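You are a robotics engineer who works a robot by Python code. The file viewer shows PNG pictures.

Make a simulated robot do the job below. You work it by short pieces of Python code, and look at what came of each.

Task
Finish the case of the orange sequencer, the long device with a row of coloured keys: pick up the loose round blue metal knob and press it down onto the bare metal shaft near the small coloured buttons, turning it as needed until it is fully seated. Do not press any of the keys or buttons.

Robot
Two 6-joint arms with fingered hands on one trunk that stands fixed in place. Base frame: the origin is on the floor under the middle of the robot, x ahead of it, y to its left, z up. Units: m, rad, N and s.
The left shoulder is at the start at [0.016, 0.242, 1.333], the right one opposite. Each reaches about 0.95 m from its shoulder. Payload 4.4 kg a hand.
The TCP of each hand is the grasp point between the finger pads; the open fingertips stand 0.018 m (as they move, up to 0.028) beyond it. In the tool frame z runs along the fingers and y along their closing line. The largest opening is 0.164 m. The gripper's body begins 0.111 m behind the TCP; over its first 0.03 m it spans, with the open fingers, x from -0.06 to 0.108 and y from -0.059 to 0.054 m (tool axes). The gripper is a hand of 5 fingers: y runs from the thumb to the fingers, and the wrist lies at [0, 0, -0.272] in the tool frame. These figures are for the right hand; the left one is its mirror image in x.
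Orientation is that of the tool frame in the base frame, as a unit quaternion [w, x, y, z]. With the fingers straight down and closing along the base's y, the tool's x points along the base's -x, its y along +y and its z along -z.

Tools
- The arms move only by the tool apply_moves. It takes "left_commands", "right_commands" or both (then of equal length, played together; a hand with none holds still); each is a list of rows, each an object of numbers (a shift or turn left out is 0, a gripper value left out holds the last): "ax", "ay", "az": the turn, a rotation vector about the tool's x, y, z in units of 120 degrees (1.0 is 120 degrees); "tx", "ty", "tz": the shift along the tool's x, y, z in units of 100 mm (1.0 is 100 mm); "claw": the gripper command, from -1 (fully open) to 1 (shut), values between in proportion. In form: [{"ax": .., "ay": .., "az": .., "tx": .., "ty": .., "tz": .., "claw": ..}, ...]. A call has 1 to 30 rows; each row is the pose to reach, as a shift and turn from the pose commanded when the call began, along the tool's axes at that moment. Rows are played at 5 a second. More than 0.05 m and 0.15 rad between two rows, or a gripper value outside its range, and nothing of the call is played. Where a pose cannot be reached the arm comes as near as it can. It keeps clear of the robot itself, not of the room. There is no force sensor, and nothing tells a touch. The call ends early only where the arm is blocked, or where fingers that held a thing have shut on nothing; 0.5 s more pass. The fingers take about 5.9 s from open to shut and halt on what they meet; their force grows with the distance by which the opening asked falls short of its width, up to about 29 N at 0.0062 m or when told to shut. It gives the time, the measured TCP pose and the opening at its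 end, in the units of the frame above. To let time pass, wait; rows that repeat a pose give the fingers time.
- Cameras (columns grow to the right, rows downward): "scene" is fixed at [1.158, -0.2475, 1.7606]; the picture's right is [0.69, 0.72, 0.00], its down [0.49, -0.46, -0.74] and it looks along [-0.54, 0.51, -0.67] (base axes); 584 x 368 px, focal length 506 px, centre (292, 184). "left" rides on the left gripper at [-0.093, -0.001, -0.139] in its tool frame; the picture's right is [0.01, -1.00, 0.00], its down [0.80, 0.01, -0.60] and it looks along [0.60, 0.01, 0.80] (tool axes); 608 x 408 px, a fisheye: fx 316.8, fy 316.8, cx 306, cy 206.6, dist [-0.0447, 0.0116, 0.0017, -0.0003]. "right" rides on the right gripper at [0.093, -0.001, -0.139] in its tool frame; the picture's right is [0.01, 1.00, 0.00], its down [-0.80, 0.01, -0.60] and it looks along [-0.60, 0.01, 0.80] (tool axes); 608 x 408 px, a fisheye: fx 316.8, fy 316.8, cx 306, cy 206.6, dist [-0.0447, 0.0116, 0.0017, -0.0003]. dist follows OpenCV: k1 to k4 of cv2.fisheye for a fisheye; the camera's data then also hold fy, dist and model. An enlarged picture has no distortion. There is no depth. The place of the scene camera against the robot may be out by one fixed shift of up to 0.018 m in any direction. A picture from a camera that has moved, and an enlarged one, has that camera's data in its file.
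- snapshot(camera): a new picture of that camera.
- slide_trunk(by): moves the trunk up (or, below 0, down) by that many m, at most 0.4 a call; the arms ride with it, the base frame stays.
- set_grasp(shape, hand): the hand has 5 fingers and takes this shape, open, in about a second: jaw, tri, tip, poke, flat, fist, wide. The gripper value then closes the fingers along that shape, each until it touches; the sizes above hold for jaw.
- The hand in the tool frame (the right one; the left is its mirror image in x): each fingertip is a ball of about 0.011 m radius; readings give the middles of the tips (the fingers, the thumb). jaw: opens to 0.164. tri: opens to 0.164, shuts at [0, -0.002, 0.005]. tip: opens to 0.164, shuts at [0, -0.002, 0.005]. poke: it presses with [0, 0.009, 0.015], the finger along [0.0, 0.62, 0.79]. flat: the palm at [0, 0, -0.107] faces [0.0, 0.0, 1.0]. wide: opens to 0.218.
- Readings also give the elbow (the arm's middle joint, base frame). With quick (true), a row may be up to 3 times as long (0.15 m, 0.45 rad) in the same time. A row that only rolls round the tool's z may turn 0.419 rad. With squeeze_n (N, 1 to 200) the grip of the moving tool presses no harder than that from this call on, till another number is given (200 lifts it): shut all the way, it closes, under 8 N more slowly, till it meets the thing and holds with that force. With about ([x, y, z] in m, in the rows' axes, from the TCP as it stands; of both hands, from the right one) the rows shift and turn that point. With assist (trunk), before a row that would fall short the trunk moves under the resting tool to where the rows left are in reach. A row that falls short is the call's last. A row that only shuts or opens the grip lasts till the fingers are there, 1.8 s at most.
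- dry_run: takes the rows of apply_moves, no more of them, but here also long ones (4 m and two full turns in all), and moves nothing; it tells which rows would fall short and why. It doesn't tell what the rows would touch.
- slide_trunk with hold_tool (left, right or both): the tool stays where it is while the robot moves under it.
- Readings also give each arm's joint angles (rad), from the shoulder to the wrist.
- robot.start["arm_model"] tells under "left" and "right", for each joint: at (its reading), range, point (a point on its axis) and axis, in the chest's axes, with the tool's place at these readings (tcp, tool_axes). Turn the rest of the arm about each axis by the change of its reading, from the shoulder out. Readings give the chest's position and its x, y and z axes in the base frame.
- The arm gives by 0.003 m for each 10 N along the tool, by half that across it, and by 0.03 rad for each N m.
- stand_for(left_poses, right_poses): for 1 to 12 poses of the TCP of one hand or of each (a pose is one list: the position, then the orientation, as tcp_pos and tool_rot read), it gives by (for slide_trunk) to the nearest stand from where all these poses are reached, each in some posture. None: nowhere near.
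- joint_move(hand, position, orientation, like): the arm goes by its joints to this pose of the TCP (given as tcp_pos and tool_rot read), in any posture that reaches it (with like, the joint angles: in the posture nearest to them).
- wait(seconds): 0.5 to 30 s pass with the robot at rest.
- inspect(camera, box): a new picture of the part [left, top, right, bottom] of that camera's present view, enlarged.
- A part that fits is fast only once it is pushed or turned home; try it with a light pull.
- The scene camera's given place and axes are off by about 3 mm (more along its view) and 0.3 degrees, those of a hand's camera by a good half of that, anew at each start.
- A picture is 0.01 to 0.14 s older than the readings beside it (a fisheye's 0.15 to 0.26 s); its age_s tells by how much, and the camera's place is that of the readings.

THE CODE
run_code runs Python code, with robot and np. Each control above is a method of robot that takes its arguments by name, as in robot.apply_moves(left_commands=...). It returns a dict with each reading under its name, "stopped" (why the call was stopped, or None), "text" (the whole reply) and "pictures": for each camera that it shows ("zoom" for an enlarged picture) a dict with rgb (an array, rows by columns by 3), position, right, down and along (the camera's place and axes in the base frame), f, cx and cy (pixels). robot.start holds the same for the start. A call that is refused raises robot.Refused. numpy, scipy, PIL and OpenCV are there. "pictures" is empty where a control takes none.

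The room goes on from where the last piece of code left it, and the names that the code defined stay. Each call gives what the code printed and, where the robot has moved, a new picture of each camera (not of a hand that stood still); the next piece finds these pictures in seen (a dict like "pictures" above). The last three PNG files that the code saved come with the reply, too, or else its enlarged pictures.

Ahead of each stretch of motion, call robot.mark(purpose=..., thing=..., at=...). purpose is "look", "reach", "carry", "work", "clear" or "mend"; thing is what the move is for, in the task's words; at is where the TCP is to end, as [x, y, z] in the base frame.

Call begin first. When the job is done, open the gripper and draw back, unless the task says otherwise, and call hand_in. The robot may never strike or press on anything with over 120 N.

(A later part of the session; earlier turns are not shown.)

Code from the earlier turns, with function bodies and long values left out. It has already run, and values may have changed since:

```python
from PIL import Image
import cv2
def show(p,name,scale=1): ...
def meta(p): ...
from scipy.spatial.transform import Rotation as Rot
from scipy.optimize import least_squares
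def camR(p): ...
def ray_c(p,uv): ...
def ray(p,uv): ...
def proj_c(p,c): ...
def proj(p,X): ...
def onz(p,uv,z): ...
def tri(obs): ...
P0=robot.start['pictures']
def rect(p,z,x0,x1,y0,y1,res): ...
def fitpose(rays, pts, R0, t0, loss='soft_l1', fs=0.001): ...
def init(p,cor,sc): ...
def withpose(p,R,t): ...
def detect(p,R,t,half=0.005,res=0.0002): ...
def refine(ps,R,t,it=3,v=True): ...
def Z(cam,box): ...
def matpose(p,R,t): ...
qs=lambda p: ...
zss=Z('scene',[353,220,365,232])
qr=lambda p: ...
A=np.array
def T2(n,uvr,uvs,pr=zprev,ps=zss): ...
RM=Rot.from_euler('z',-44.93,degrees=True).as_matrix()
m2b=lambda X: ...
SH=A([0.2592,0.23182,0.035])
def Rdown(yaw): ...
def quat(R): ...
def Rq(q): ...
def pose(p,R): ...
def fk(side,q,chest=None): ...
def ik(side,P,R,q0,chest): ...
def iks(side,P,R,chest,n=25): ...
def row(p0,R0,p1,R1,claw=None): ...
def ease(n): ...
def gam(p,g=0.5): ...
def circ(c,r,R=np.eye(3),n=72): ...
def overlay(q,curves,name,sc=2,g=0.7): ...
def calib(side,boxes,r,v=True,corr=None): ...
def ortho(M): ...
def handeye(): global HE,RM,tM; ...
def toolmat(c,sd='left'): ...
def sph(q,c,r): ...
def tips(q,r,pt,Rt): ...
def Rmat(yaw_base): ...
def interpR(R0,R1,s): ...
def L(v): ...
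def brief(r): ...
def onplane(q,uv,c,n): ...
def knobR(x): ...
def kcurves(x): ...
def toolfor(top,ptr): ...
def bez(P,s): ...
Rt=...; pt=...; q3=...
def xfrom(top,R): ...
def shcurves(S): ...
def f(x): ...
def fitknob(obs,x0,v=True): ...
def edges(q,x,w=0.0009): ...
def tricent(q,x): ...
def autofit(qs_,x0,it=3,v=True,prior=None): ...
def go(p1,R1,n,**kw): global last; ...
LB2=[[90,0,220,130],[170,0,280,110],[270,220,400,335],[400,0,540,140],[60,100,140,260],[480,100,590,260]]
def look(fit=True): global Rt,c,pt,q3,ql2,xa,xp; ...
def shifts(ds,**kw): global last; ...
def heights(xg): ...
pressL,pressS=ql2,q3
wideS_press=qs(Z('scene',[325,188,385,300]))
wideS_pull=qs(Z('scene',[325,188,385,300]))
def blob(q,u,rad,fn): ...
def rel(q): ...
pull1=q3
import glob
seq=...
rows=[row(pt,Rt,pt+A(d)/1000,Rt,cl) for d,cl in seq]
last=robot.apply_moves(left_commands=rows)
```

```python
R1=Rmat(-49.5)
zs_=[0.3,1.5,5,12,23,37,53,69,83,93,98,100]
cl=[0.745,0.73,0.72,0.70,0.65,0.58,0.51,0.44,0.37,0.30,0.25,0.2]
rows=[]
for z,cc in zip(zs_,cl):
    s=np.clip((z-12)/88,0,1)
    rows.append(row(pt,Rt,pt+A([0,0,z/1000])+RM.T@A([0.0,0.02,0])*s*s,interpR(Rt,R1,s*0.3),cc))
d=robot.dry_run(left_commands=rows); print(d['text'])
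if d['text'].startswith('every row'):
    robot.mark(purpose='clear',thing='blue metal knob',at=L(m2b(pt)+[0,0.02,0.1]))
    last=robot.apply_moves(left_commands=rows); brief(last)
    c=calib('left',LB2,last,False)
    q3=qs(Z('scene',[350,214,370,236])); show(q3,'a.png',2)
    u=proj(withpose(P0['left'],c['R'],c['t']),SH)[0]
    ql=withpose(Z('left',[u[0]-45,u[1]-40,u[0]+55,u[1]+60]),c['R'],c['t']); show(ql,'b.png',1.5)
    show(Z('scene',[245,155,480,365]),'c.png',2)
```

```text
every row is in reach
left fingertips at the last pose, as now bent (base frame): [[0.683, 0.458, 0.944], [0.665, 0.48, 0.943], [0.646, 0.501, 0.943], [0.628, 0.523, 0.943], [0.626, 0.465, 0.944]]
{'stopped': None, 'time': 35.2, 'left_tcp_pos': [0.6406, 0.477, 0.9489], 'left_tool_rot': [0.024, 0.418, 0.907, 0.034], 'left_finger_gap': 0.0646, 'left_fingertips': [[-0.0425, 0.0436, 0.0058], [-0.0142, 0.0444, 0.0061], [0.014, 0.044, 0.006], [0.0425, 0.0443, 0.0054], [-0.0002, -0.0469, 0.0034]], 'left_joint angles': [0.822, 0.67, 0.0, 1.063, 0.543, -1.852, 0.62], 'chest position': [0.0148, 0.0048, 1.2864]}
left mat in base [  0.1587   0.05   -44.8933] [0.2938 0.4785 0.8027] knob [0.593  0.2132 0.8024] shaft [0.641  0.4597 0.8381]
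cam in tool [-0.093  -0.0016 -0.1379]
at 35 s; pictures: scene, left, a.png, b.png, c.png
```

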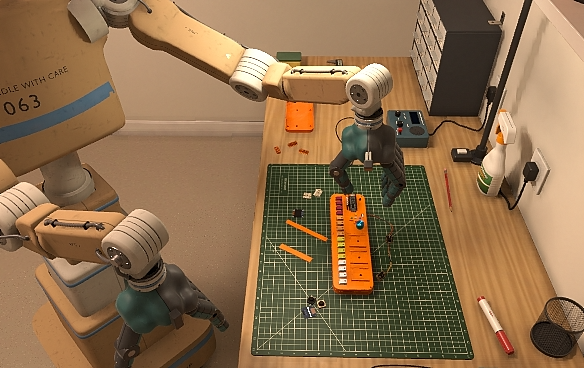

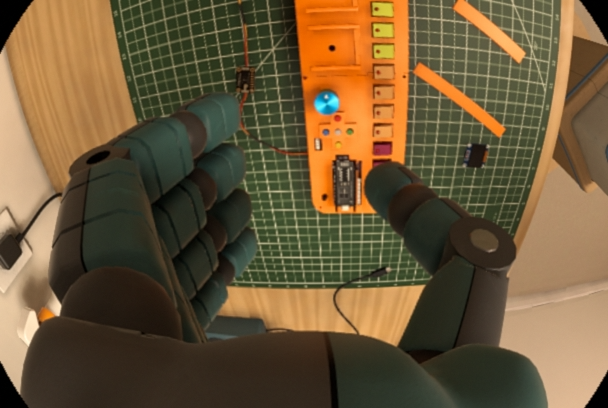

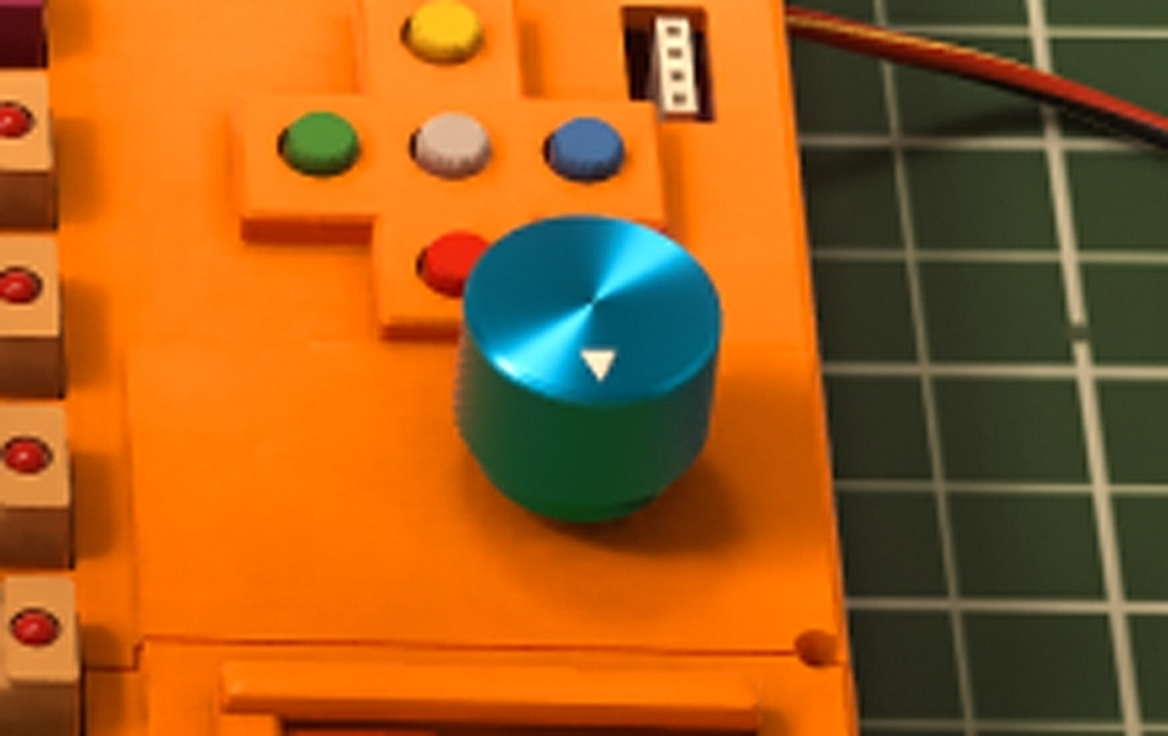

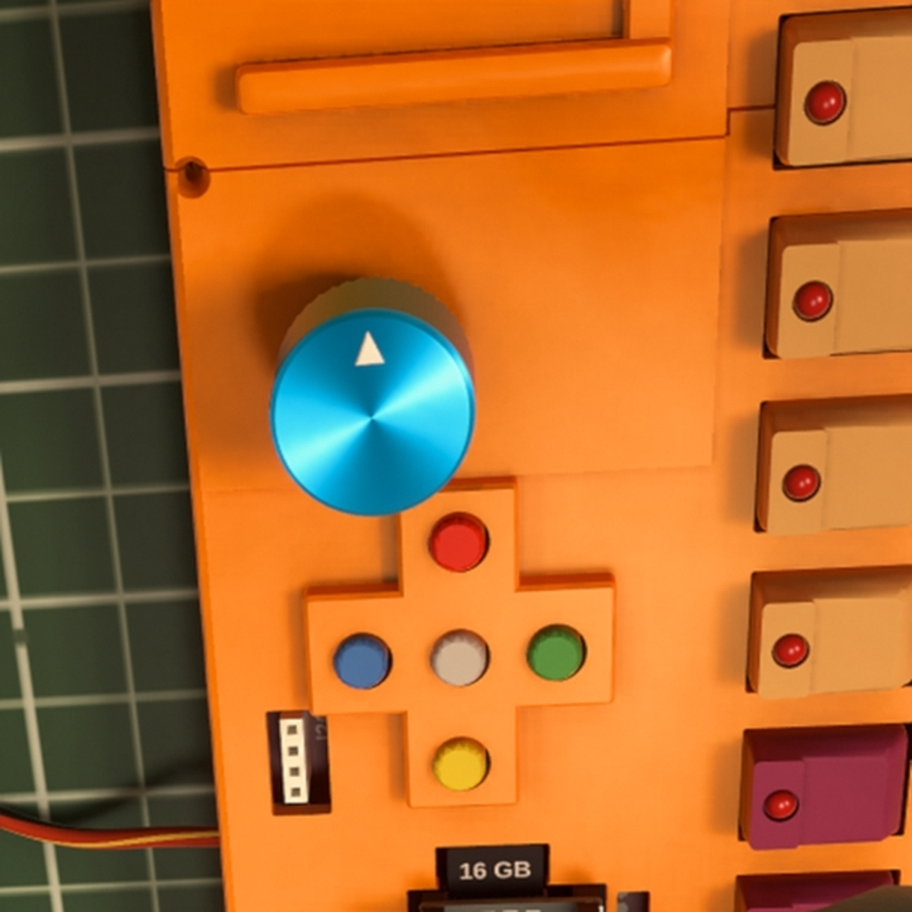

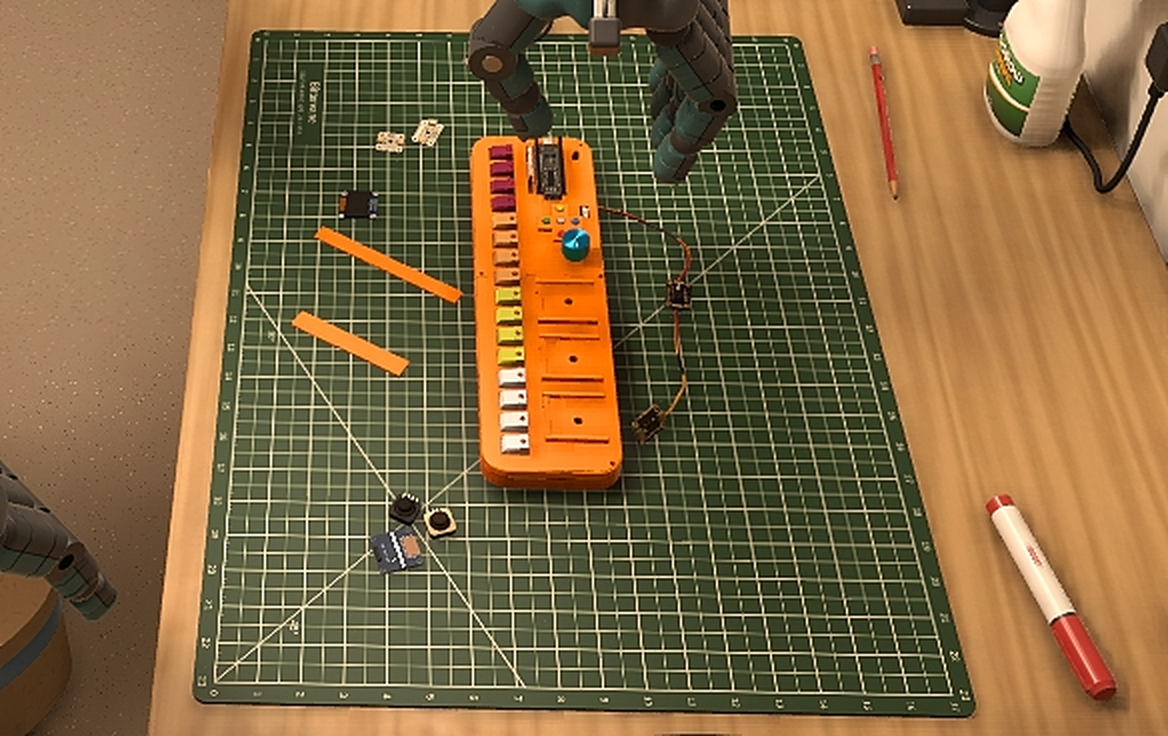

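```python
old=np.vstack([onz(qs(zss),A([(318,100),(583,103)])/2,0.0265),onz(qs(zss),A([(820,601)])/2,0.0229),onz(qs(zss),A([(39,587)])/2,0.0274)])
new=np.vstack([onz(q3,A([(319,144),(585,149)])/2,0.0265),onz(q3,A([(815,649)])/2,0.0229),onz(q3,A([(34,628)])/2,0.0274)])
Rr,_=Rot.align_vectors(new-new.mean(0),old-old.mean(0)); S2=Rr.apply(SH-old.mean(0))+new.mean(0)
print('case shift at shaft',(S2-SH)*1000,'turn',np.degrees(Rr.as_rotvec()))
d=ray(q3,A([593,304])/2)[0]; t=(S2[0]-q3['position'][0])/d[0]; top=q3['position']+d*t
print('top',top*1000,'shaft',S2*1000,'skirt above case',top[2]*1000-15.85-22.9)
print(tri([(q3,A([593,304])/2),(ql,A([373,419])/1.5)]))
```

```text
case shift at shaft [ 1.4381  2.2137 -0.0015] turn [-0.0075  0.0013 -0.6575]
top [260.6381 234.0997  41.1067] shaft [260.6381 234.0337  34.9985] skirt above case 2.356682543326613
(array([0.2604, 0.2341, 0.0408]), [np.float64(9.502079662622776e-06), np.float64(9.502079662621438e-06)])
at 35 s; pictures: none, as the robot has not moved
```

```python
wide_now=qs(Z('scene',[325,188,385,300]))
def track(qa,qb,X,half):
    u=proj(qa,X)[0]-0.5; x0,y0=int(round(u[0])),int(round(u[1]))
    a=qa['rgb'].astype(np.float32);b=qb['rgb'].astype(np.float32); m=18 if qa['f']>5000 else 6
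    if x0-half<0 or y0-half<0: return None
    T=a[y0-half:y0+half+1,x0-half:x0+half+1]; xs,ys=max(0,x0-half-m),max(0,y0-half-m)
    S=cv2.matchTemplate(b[ys:y0+half+m+1,xs:x0+half+m+1],T,cv2.TM_CCOEFF_NORMED); j,i=np.unravel_index(S.argmax(),S.shape)
    if i in(0,S.shape[1]-1) or j in(0,S.shape[0]-1) or S[j,i]<0.8: return None
    dx=(S[j,i-1]-S[j,i+1])/(2*(S[j,i-1]-2*S[j,i]+S[j,i+1]));dy=(S[j-1,i]-S[j+1,i])/(2*(S[j-1,i]-2*S[j,i]+S[j+1,i]))
    return u+0.5+[xs+i+half+dx-x0,ys+j+half+dy-y0]
Wp=np.vstack([onz(wide_now,A([(176,370),(181,415),(184,461),(186,508),(188,557),(191,606),(197,709),(201,762)])/2.5+[180,0],0.0274),
              onz(wide_now,A([(97,370),(302,434),(314,568),(328,713),(409,812)])/2.5+[180,0],0.0229)])
Cp=np.vstack([onz(q3,A([(443,40),(462,135),(565,145),(245,690)])/2,0.0268),onz(q3,A([(140,652)])/2,0.0229),onz(q3,A([(62,625)])/2,0.0273)])
Pp=onz(q3,A([(599,362)])/2,0.041)[0]
for nm,qw,qc in (('press',wideS_press,pressS),('pull',wideS_pull,pull1)):
    ob=[(qw,X,track(wide_now,qw,X,5)) for X in Wp]+[(qc,X,track(q3,qc,X,12)) for X in Cp]; ob=[o for o in ob if o[2] is not None]
    c0=A([0.26,0.17,0.0])
    def tf(x,X): return Rot.from_rotvec(x[3:]).apply(X-c0)+c0+x[:3]
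    f=lambda x: np.r_[np.concatenate([proj(q,tf(x,X))[0]-u for q,X,u in ob]),x[2]*1000]
    s=least_squares(f,np.zeros(6),x_scale=[.001]*3+[.01]*3,loss='soft_l1',f_scale=0.2)
    u=track(q3,qc,Pp,9)
    if u is None: u=proj(q3,Pp)[0]+blob(qc,(287,172),18,lambda im:(im[...,0]>140)&(im[...,2]>110))-blob(q3,(299,181),13,lambda im:(im[...,0]>170)&(im[...,2]>110))
    print(nm,len(ob),s.x[:3]*1000,np.degrees(s.x[3:]),'rms',np.sqrt((s.fun**2).mean()),'pointer off rigid, mm (right, down in picture)',(u-proj(qc,tf(s.x,Pp))[0])/6.4)
```

```text
press 16 [-0.2474 -1.517  -0.0228] [-0.2153  0.0628  0.6315] rms 0.18363562621357873 pointer off rigid, mm (right, down in picture) [0.0522 0.4538]
pull 17 [-0.7195 -1.0948 -0.0074] [0.9934 0.0362 0.6065] rms 4.328500200401535 pointer off rigid, mm (right, down in picture) [-0.2074 -0.0411]
at 35 s; pictures: 272_zoom.png
```

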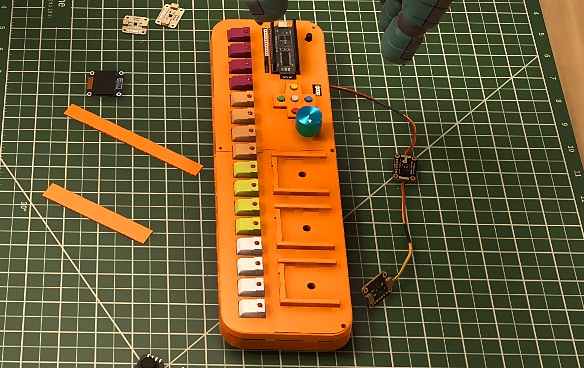

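Request:
hand_in()

```text
Handed in.
```

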